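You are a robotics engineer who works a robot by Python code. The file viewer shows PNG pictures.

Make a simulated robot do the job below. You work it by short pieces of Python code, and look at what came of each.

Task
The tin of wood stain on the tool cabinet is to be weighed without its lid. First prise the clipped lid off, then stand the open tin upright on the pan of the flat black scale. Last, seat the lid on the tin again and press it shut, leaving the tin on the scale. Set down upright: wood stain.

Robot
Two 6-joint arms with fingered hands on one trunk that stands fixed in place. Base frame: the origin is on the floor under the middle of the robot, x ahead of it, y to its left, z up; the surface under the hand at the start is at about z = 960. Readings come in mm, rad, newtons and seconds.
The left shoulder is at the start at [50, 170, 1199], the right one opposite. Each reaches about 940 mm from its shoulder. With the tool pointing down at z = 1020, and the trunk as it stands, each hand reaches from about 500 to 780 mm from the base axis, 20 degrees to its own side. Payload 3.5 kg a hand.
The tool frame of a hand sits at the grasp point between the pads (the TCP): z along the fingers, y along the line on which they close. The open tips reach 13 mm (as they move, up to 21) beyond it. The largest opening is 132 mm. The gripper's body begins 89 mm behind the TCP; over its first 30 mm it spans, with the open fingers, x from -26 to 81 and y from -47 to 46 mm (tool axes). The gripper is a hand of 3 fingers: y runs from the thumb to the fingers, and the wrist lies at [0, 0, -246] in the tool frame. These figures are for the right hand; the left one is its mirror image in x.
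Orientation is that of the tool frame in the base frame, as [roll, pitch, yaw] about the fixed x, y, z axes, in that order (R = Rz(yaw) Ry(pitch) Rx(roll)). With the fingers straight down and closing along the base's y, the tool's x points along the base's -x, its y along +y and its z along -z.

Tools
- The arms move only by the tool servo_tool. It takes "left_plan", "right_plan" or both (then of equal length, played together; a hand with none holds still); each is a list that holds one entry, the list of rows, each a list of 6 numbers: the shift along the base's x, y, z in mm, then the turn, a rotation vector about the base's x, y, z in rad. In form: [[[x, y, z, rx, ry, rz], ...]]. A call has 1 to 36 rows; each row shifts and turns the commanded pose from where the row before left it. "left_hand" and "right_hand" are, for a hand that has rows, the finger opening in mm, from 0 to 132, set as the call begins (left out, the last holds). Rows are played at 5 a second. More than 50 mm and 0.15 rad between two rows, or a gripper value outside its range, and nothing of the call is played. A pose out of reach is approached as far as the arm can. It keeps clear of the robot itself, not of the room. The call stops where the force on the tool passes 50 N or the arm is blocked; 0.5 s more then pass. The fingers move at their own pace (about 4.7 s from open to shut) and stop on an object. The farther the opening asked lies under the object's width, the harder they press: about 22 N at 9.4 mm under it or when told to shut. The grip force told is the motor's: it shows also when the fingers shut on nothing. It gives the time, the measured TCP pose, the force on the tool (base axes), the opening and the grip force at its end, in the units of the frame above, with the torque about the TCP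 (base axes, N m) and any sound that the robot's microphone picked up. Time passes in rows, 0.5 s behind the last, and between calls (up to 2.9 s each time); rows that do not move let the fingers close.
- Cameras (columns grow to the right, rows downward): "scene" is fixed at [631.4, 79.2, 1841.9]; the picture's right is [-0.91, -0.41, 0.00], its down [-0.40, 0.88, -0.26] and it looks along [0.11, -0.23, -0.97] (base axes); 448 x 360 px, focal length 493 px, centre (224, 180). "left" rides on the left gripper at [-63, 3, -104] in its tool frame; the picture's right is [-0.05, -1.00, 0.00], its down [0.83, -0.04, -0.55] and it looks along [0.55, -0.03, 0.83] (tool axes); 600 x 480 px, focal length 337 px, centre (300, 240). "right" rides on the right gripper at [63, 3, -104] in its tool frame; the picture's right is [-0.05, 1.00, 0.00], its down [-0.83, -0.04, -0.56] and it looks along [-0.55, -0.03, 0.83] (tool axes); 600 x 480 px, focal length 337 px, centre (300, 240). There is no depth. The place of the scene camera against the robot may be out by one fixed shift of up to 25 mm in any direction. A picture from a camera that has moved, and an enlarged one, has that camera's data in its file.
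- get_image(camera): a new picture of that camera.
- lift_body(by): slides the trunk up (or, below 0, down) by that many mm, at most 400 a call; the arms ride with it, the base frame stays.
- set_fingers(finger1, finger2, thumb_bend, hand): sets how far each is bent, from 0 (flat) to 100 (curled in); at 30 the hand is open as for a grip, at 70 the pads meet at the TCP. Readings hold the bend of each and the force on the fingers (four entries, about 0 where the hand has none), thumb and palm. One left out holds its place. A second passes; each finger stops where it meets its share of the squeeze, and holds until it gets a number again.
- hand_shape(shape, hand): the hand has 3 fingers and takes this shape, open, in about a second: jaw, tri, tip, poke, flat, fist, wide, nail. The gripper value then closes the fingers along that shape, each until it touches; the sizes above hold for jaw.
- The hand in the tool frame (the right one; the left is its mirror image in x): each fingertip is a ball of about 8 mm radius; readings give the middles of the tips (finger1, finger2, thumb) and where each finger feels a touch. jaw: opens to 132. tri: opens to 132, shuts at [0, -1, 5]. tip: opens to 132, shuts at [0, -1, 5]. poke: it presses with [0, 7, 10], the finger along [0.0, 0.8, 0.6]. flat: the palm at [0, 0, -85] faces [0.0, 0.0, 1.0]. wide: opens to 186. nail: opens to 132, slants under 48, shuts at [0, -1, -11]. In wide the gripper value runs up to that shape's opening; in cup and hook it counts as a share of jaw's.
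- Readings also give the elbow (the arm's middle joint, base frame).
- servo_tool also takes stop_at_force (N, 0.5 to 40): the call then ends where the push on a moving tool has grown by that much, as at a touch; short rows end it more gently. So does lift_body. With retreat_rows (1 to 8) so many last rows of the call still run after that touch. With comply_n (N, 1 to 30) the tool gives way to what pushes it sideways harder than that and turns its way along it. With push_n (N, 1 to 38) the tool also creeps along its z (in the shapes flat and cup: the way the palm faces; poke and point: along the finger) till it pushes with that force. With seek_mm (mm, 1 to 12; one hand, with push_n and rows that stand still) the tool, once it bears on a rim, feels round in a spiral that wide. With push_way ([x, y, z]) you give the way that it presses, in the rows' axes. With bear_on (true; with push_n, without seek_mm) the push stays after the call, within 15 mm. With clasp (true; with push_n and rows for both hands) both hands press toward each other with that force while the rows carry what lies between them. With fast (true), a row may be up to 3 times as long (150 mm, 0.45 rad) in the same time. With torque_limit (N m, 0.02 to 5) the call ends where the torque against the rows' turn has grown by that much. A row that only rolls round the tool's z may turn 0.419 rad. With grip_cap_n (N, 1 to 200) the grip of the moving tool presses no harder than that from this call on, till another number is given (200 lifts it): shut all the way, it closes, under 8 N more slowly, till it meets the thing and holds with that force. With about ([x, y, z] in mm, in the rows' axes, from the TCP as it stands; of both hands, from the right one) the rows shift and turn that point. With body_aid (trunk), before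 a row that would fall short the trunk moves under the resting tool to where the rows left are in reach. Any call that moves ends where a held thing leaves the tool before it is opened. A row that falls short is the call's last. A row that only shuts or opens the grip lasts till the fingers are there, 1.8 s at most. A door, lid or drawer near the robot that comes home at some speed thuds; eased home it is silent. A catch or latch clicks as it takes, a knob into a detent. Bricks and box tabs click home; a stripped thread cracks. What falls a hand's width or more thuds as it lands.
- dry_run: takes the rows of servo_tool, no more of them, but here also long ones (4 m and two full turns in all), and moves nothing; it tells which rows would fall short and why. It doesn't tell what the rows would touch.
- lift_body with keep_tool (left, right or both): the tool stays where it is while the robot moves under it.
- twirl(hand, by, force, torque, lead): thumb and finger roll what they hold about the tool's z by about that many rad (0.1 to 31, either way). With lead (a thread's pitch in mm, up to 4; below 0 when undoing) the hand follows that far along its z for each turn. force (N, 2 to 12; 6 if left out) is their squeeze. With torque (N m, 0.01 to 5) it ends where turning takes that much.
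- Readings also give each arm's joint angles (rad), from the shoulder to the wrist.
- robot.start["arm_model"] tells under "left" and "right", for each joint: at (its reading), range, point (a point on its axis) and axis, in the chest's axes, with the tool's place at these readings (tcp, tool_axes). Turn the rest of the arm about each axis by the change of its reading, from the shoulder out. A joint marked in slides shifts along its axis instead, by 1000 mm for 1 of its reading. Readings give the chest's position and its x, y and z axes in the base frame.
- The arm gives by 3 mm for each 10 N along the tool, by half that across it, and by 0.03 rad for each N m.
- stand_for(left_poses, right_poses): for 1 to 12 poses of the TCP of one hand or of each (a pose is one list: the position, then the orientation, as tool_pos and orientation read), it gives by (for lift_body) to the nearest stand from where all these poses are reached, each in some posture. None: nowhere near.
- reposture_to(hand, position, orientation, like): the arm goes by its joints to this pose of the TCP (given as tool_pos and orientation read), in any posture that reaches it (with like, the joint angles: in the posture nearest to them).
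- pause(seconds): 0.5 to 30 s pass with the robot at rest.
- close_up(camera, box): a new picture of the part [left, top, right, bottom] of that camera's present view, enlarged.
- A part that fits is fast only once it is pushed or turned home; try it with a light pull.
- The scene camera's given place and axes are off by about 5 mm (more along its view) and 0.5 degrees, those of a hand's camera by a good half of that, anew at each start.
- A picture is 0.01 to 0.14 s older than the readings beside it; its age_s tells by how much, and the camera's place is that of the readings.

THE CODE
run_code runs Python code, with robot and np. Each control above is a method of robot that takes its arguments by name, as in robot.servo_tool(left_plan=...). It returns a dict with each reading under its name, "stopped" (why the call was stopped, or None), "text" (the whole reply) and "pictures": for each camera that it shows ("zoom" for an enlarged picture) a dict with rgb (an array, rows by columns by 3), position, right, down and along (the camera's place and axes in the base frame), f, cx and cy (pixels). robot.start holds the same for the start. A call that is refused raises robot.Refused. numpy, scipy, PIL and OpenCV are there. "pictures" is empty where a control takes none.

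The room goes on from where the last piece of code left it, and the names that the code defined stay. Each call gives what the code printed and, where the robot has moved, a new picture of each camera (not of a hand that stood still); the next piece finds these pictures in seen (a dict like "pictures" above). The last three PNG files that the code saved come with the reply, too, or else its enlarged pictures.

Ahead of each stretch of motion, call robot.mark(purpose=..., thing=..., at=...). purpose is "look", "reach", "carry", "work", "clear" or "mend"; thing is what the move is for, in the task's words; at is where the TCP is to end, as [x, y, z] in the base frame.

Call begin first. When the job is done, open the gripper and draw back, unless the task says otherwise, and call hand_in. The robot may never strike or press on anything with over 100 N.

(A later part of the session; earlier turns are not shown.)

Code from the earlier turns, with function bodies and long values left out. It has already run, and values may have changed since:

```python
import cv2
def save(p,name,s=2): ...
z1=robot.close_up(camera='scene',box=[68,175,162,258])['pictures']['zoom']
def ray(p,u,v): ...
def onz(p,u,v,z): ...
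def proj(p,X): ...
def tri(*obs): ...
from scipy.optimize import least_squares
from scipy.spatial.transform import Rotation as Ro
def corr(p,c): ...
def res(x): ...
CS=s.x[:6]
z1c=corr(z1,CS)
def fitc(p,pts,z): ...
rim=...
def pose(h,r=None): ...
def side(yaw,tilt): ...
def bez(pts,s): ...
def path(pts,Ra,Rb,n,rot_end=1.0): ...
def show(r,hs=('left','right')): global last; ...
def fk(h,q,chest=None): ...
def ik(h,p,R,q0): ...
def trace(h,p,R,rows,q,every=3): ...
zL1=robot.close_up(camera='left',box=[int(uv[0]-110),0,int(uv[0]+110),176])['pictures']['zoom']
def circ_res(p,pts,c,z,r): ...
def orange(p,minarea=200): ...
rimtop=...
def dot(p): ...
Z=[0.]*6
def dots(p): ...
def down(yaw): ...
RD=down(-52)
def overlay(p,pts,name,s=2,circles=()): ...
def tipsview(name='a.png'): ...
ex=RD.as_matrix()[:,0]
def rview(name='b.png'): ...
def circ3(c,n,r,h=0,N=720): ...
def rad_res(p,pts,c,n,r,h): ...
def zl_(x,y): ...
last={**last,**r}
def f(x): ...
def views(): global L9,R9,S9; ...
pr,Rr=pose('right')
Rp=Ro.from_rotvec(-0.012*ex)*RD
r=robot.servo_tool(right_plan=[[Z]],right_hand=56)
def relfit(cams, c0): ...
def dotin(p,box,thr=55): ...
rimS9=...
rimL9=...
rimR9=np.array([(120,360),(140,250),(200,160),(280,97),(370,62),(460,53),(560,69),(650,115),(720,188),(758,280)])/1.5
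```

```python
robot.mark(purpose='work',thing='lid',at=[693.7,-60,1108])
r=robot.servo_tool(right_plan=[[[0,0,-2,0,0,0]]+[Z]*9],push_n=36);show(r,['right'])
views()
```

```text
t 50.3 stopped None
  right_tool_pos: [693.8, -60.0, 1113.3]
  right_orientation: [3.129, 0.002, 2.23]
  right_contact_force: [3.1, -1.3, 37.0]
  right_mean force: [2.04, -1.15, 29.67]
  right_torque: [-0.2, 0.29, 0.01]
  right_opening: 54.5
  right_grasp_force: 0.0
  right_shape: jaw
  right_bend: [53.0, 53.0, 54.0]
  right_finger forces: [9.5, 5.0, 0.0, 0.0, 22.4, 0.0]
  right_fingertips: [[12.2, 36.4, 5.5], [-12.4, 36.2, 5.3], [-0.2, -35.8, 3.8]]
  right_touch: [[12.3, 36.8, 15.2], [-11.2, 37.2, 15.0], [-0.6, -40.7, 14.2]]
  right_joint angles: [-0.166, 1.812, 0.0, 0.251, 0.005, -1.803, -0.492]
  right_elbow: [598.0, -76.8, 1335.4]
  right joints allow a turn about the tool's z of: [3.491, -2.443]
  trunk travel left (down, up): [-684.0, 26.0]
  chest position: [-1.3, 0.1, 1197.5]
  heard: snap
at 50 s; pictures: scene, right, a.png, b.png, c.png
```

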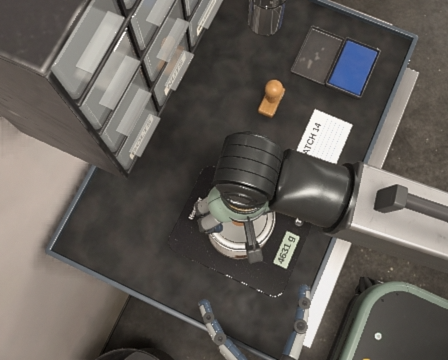

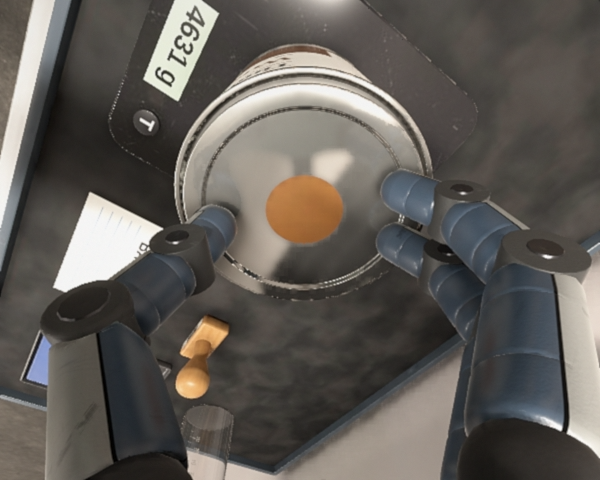

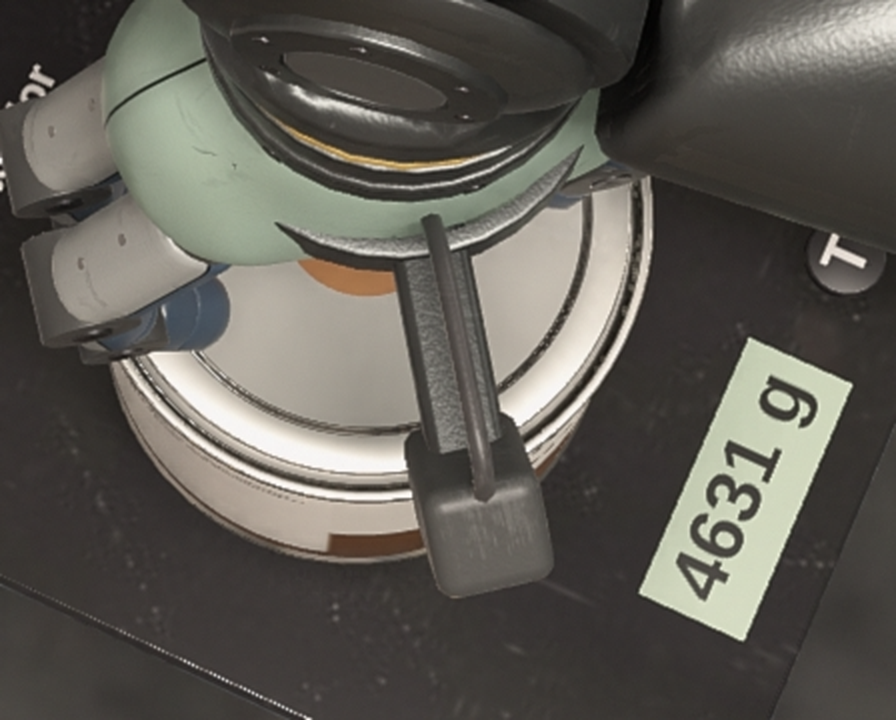

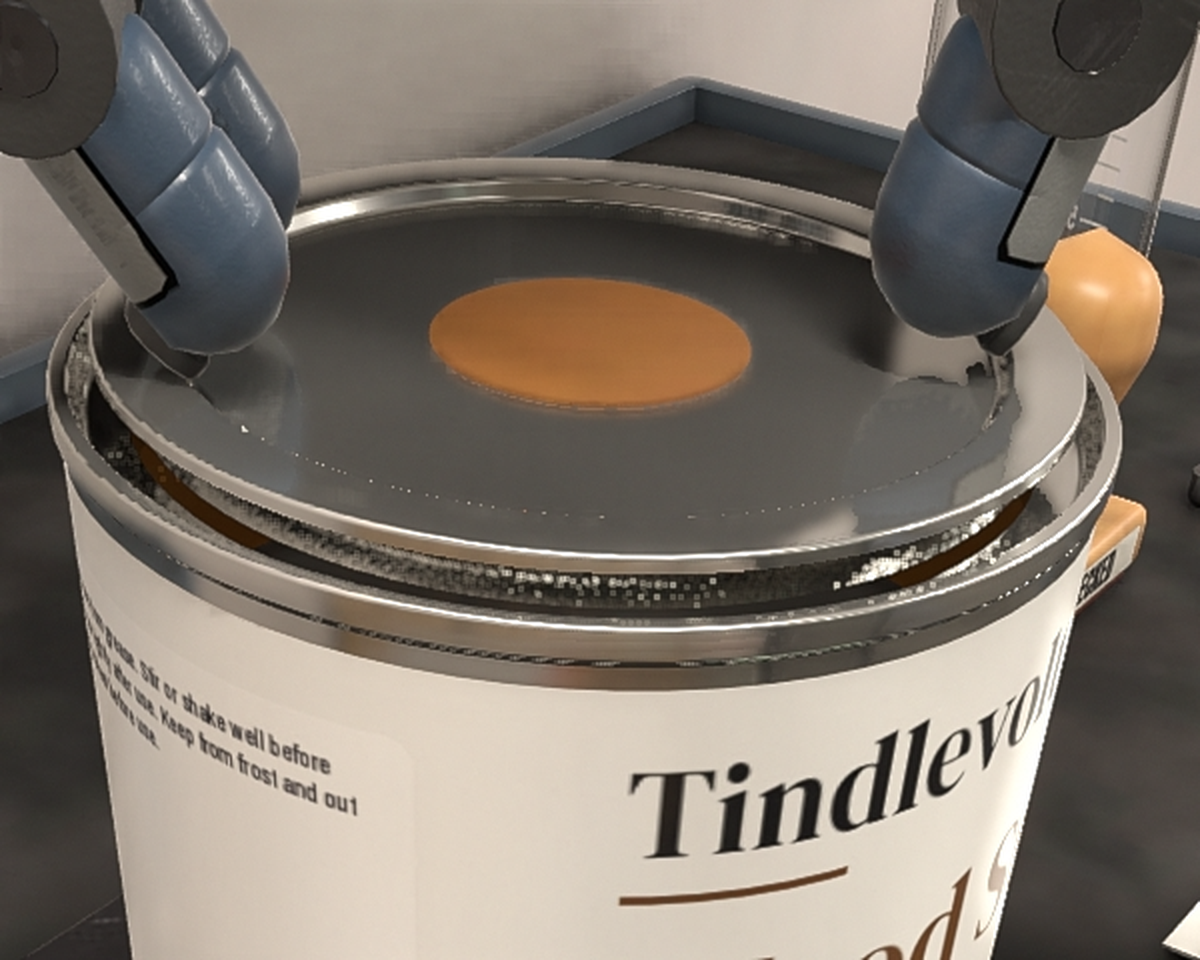

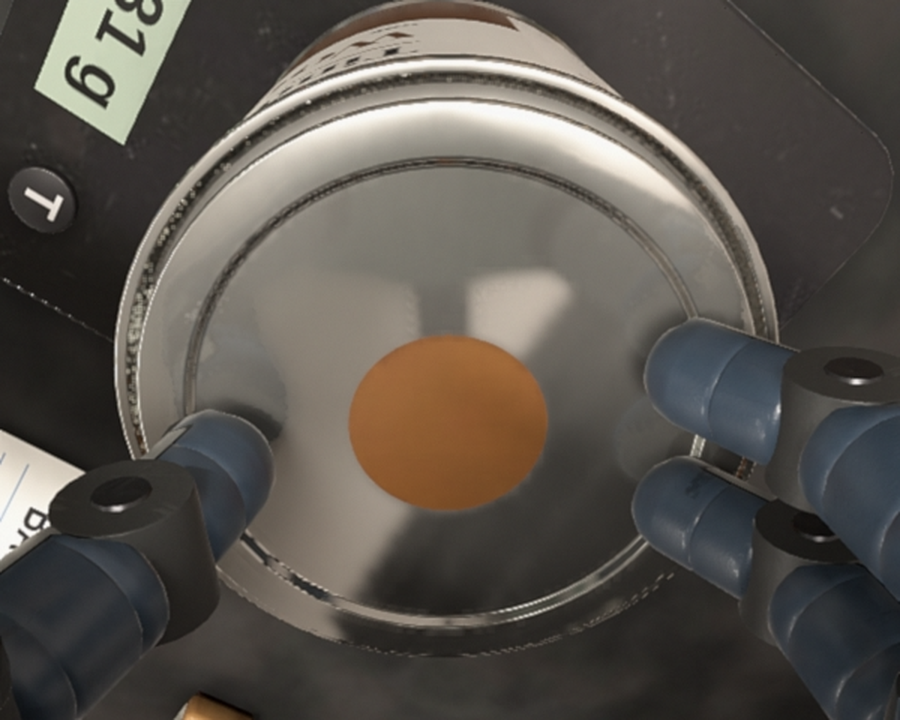

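```python
end=np.array([635,-195,1185.])
robot.mark(purpose='clear',thing='tin of wood stain',at=end.tolist())
r=robot.servo_tool(right_plan=[[[0,0,6,0,0,0],[0,0,10,0,0,0],[0,0,12,0,0,0]]]);last={**last,**r};print(r['right_tool_pos'],r['right_contact_force'],[l for l in r['text'].split('\n') if 'heard' in l])
pr,Rr=pose('right')
r=robot.servo_tool(right_plan=[path([pr,pr+[0,0,60],end],Rr,down(-40),11)],right_hand=132);show(r)
views()
save(robot.close_up(camera='scene',box=[150,150,330,310])['pictures']['zoom'],'c.png',2)
```

```text
[694.0, -59.5, 1124.8] [-0.3, -0.7, 0.1] []
t 54.4 stopped None
  left_tool_pos: [623.6, 46.4, 1090.3]
  left_orientation: [3.129, 1.303, 2.155]
  left_contact_force: [0.1, 0.3, 0.6]
  left_torque: [0.02, 0.04, 0.02]
  left_opening: 132.0
  left_grasp_force: 0.1
  left_shape: jaw
  left_bend: [30.0, 30.0, 30.0]
  left_finger forces: [0.0, 0.0, 0.0, 0.0, 0.0, 0.0]
  left_fingertips: [[-12.5, 74.0, 6.4], [12.2, 73.9, 6.1], [-0.1, -75.7, 3.3]]
  left_joint angles: [0.164, 1.477, 0.0, 0.028, 1.318, -1.127, 0.019]
  left_elbow: [390.1, 228.0, 1165.9]
  right_tool_pos: [636.0, -196.2, 1184.6]
  right_orientation: [-3.138, -0.006, 2.449]
  right_contact_force: [0.4, 1.0, 0.1]
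  right_torque: [0.03, 0.01, -0.02]
  right_opening: 131.4
  right_grasp_force: 0.1
  right_shape: jaw
  right_bend: [30.0, 30.0, 30.0]
  right_finger forces: [0.0, 0.0, 0.0, 0.1, 0.0, 0.1]
  right_fingertips: [[12.0, 74.4, 4.2], [-11.0, 74.0, 4.8], [-0.1, -74.7, 3.4]]
  right_joint angles: [0.044, 1.948, 0.0, 0.211, 0.0, -1.953, -0.922]
  right_elbow: [541.9, -191.4, 1394.2]
  right joints allow a turn about the tool's z of: [3.84, -2.094]
  trunk travel left (down, up): [-684.0, 26.0]
  chest position: [0.5, 0.8, 1197.4]
at 54 s; pictures: scene, right, a.png, b.png, c.png
```

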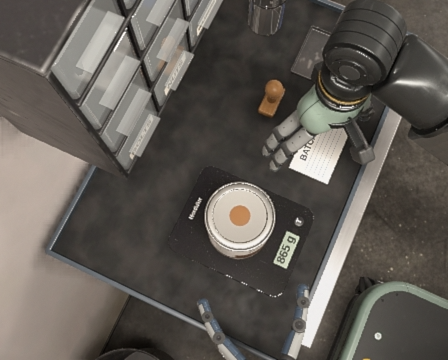

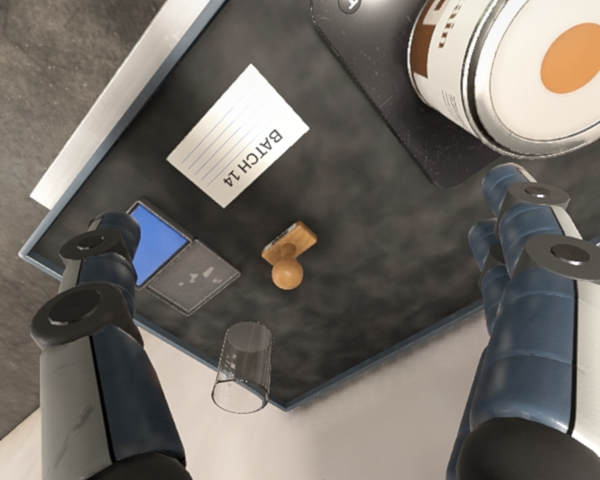

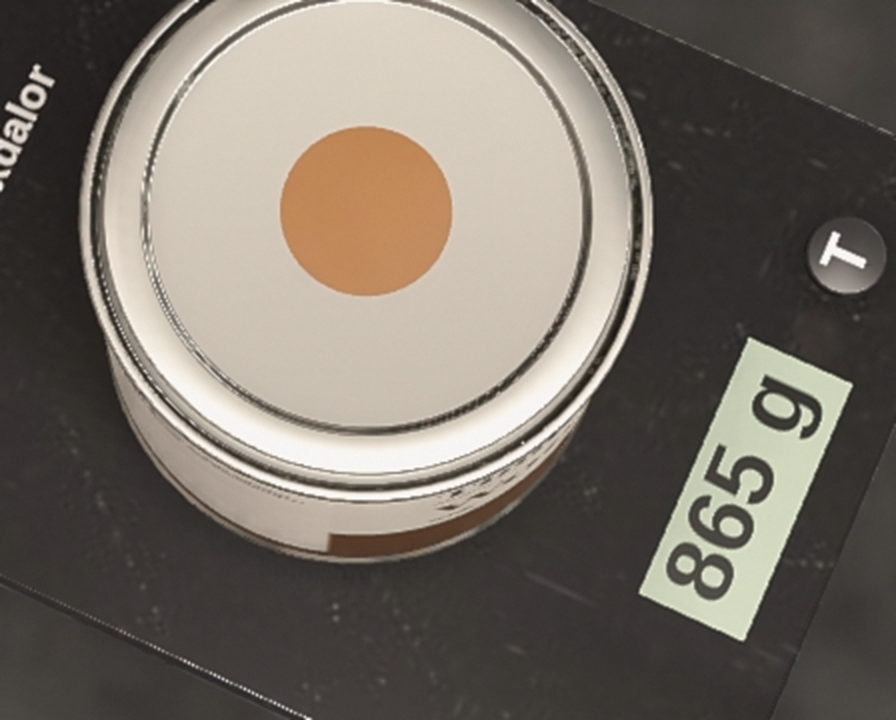

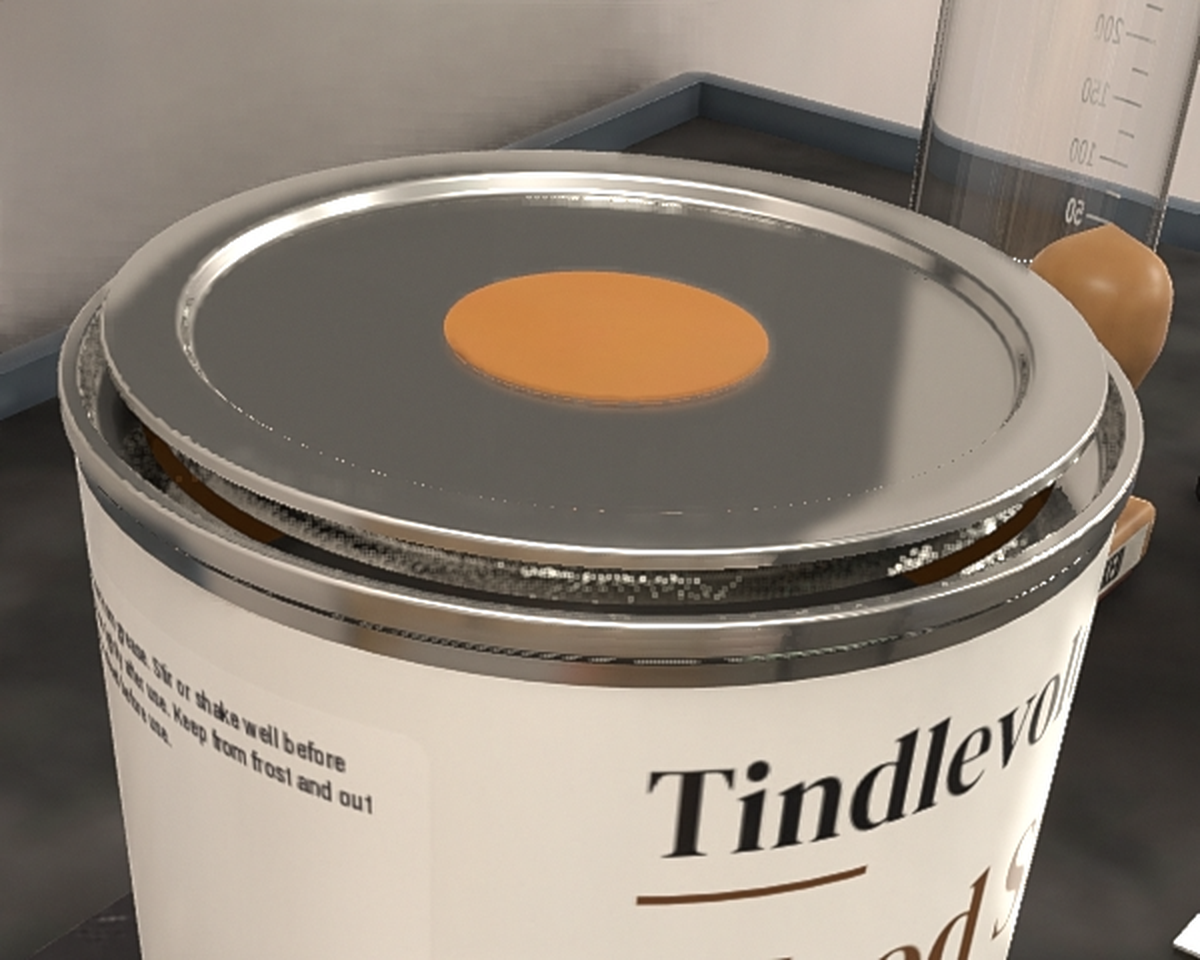

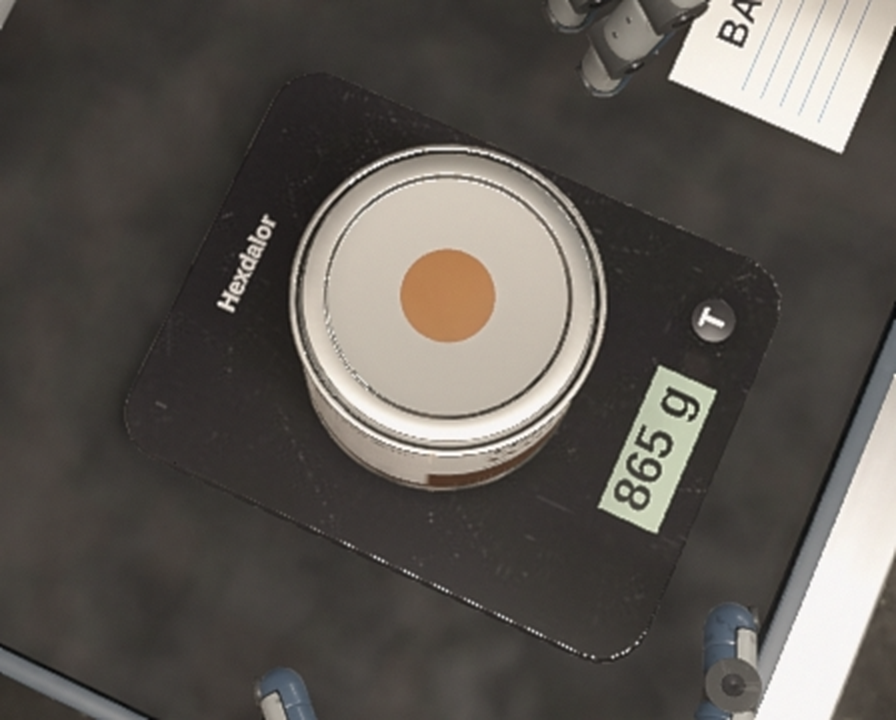

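Request:
hand_in()

```text
Handed in.
```

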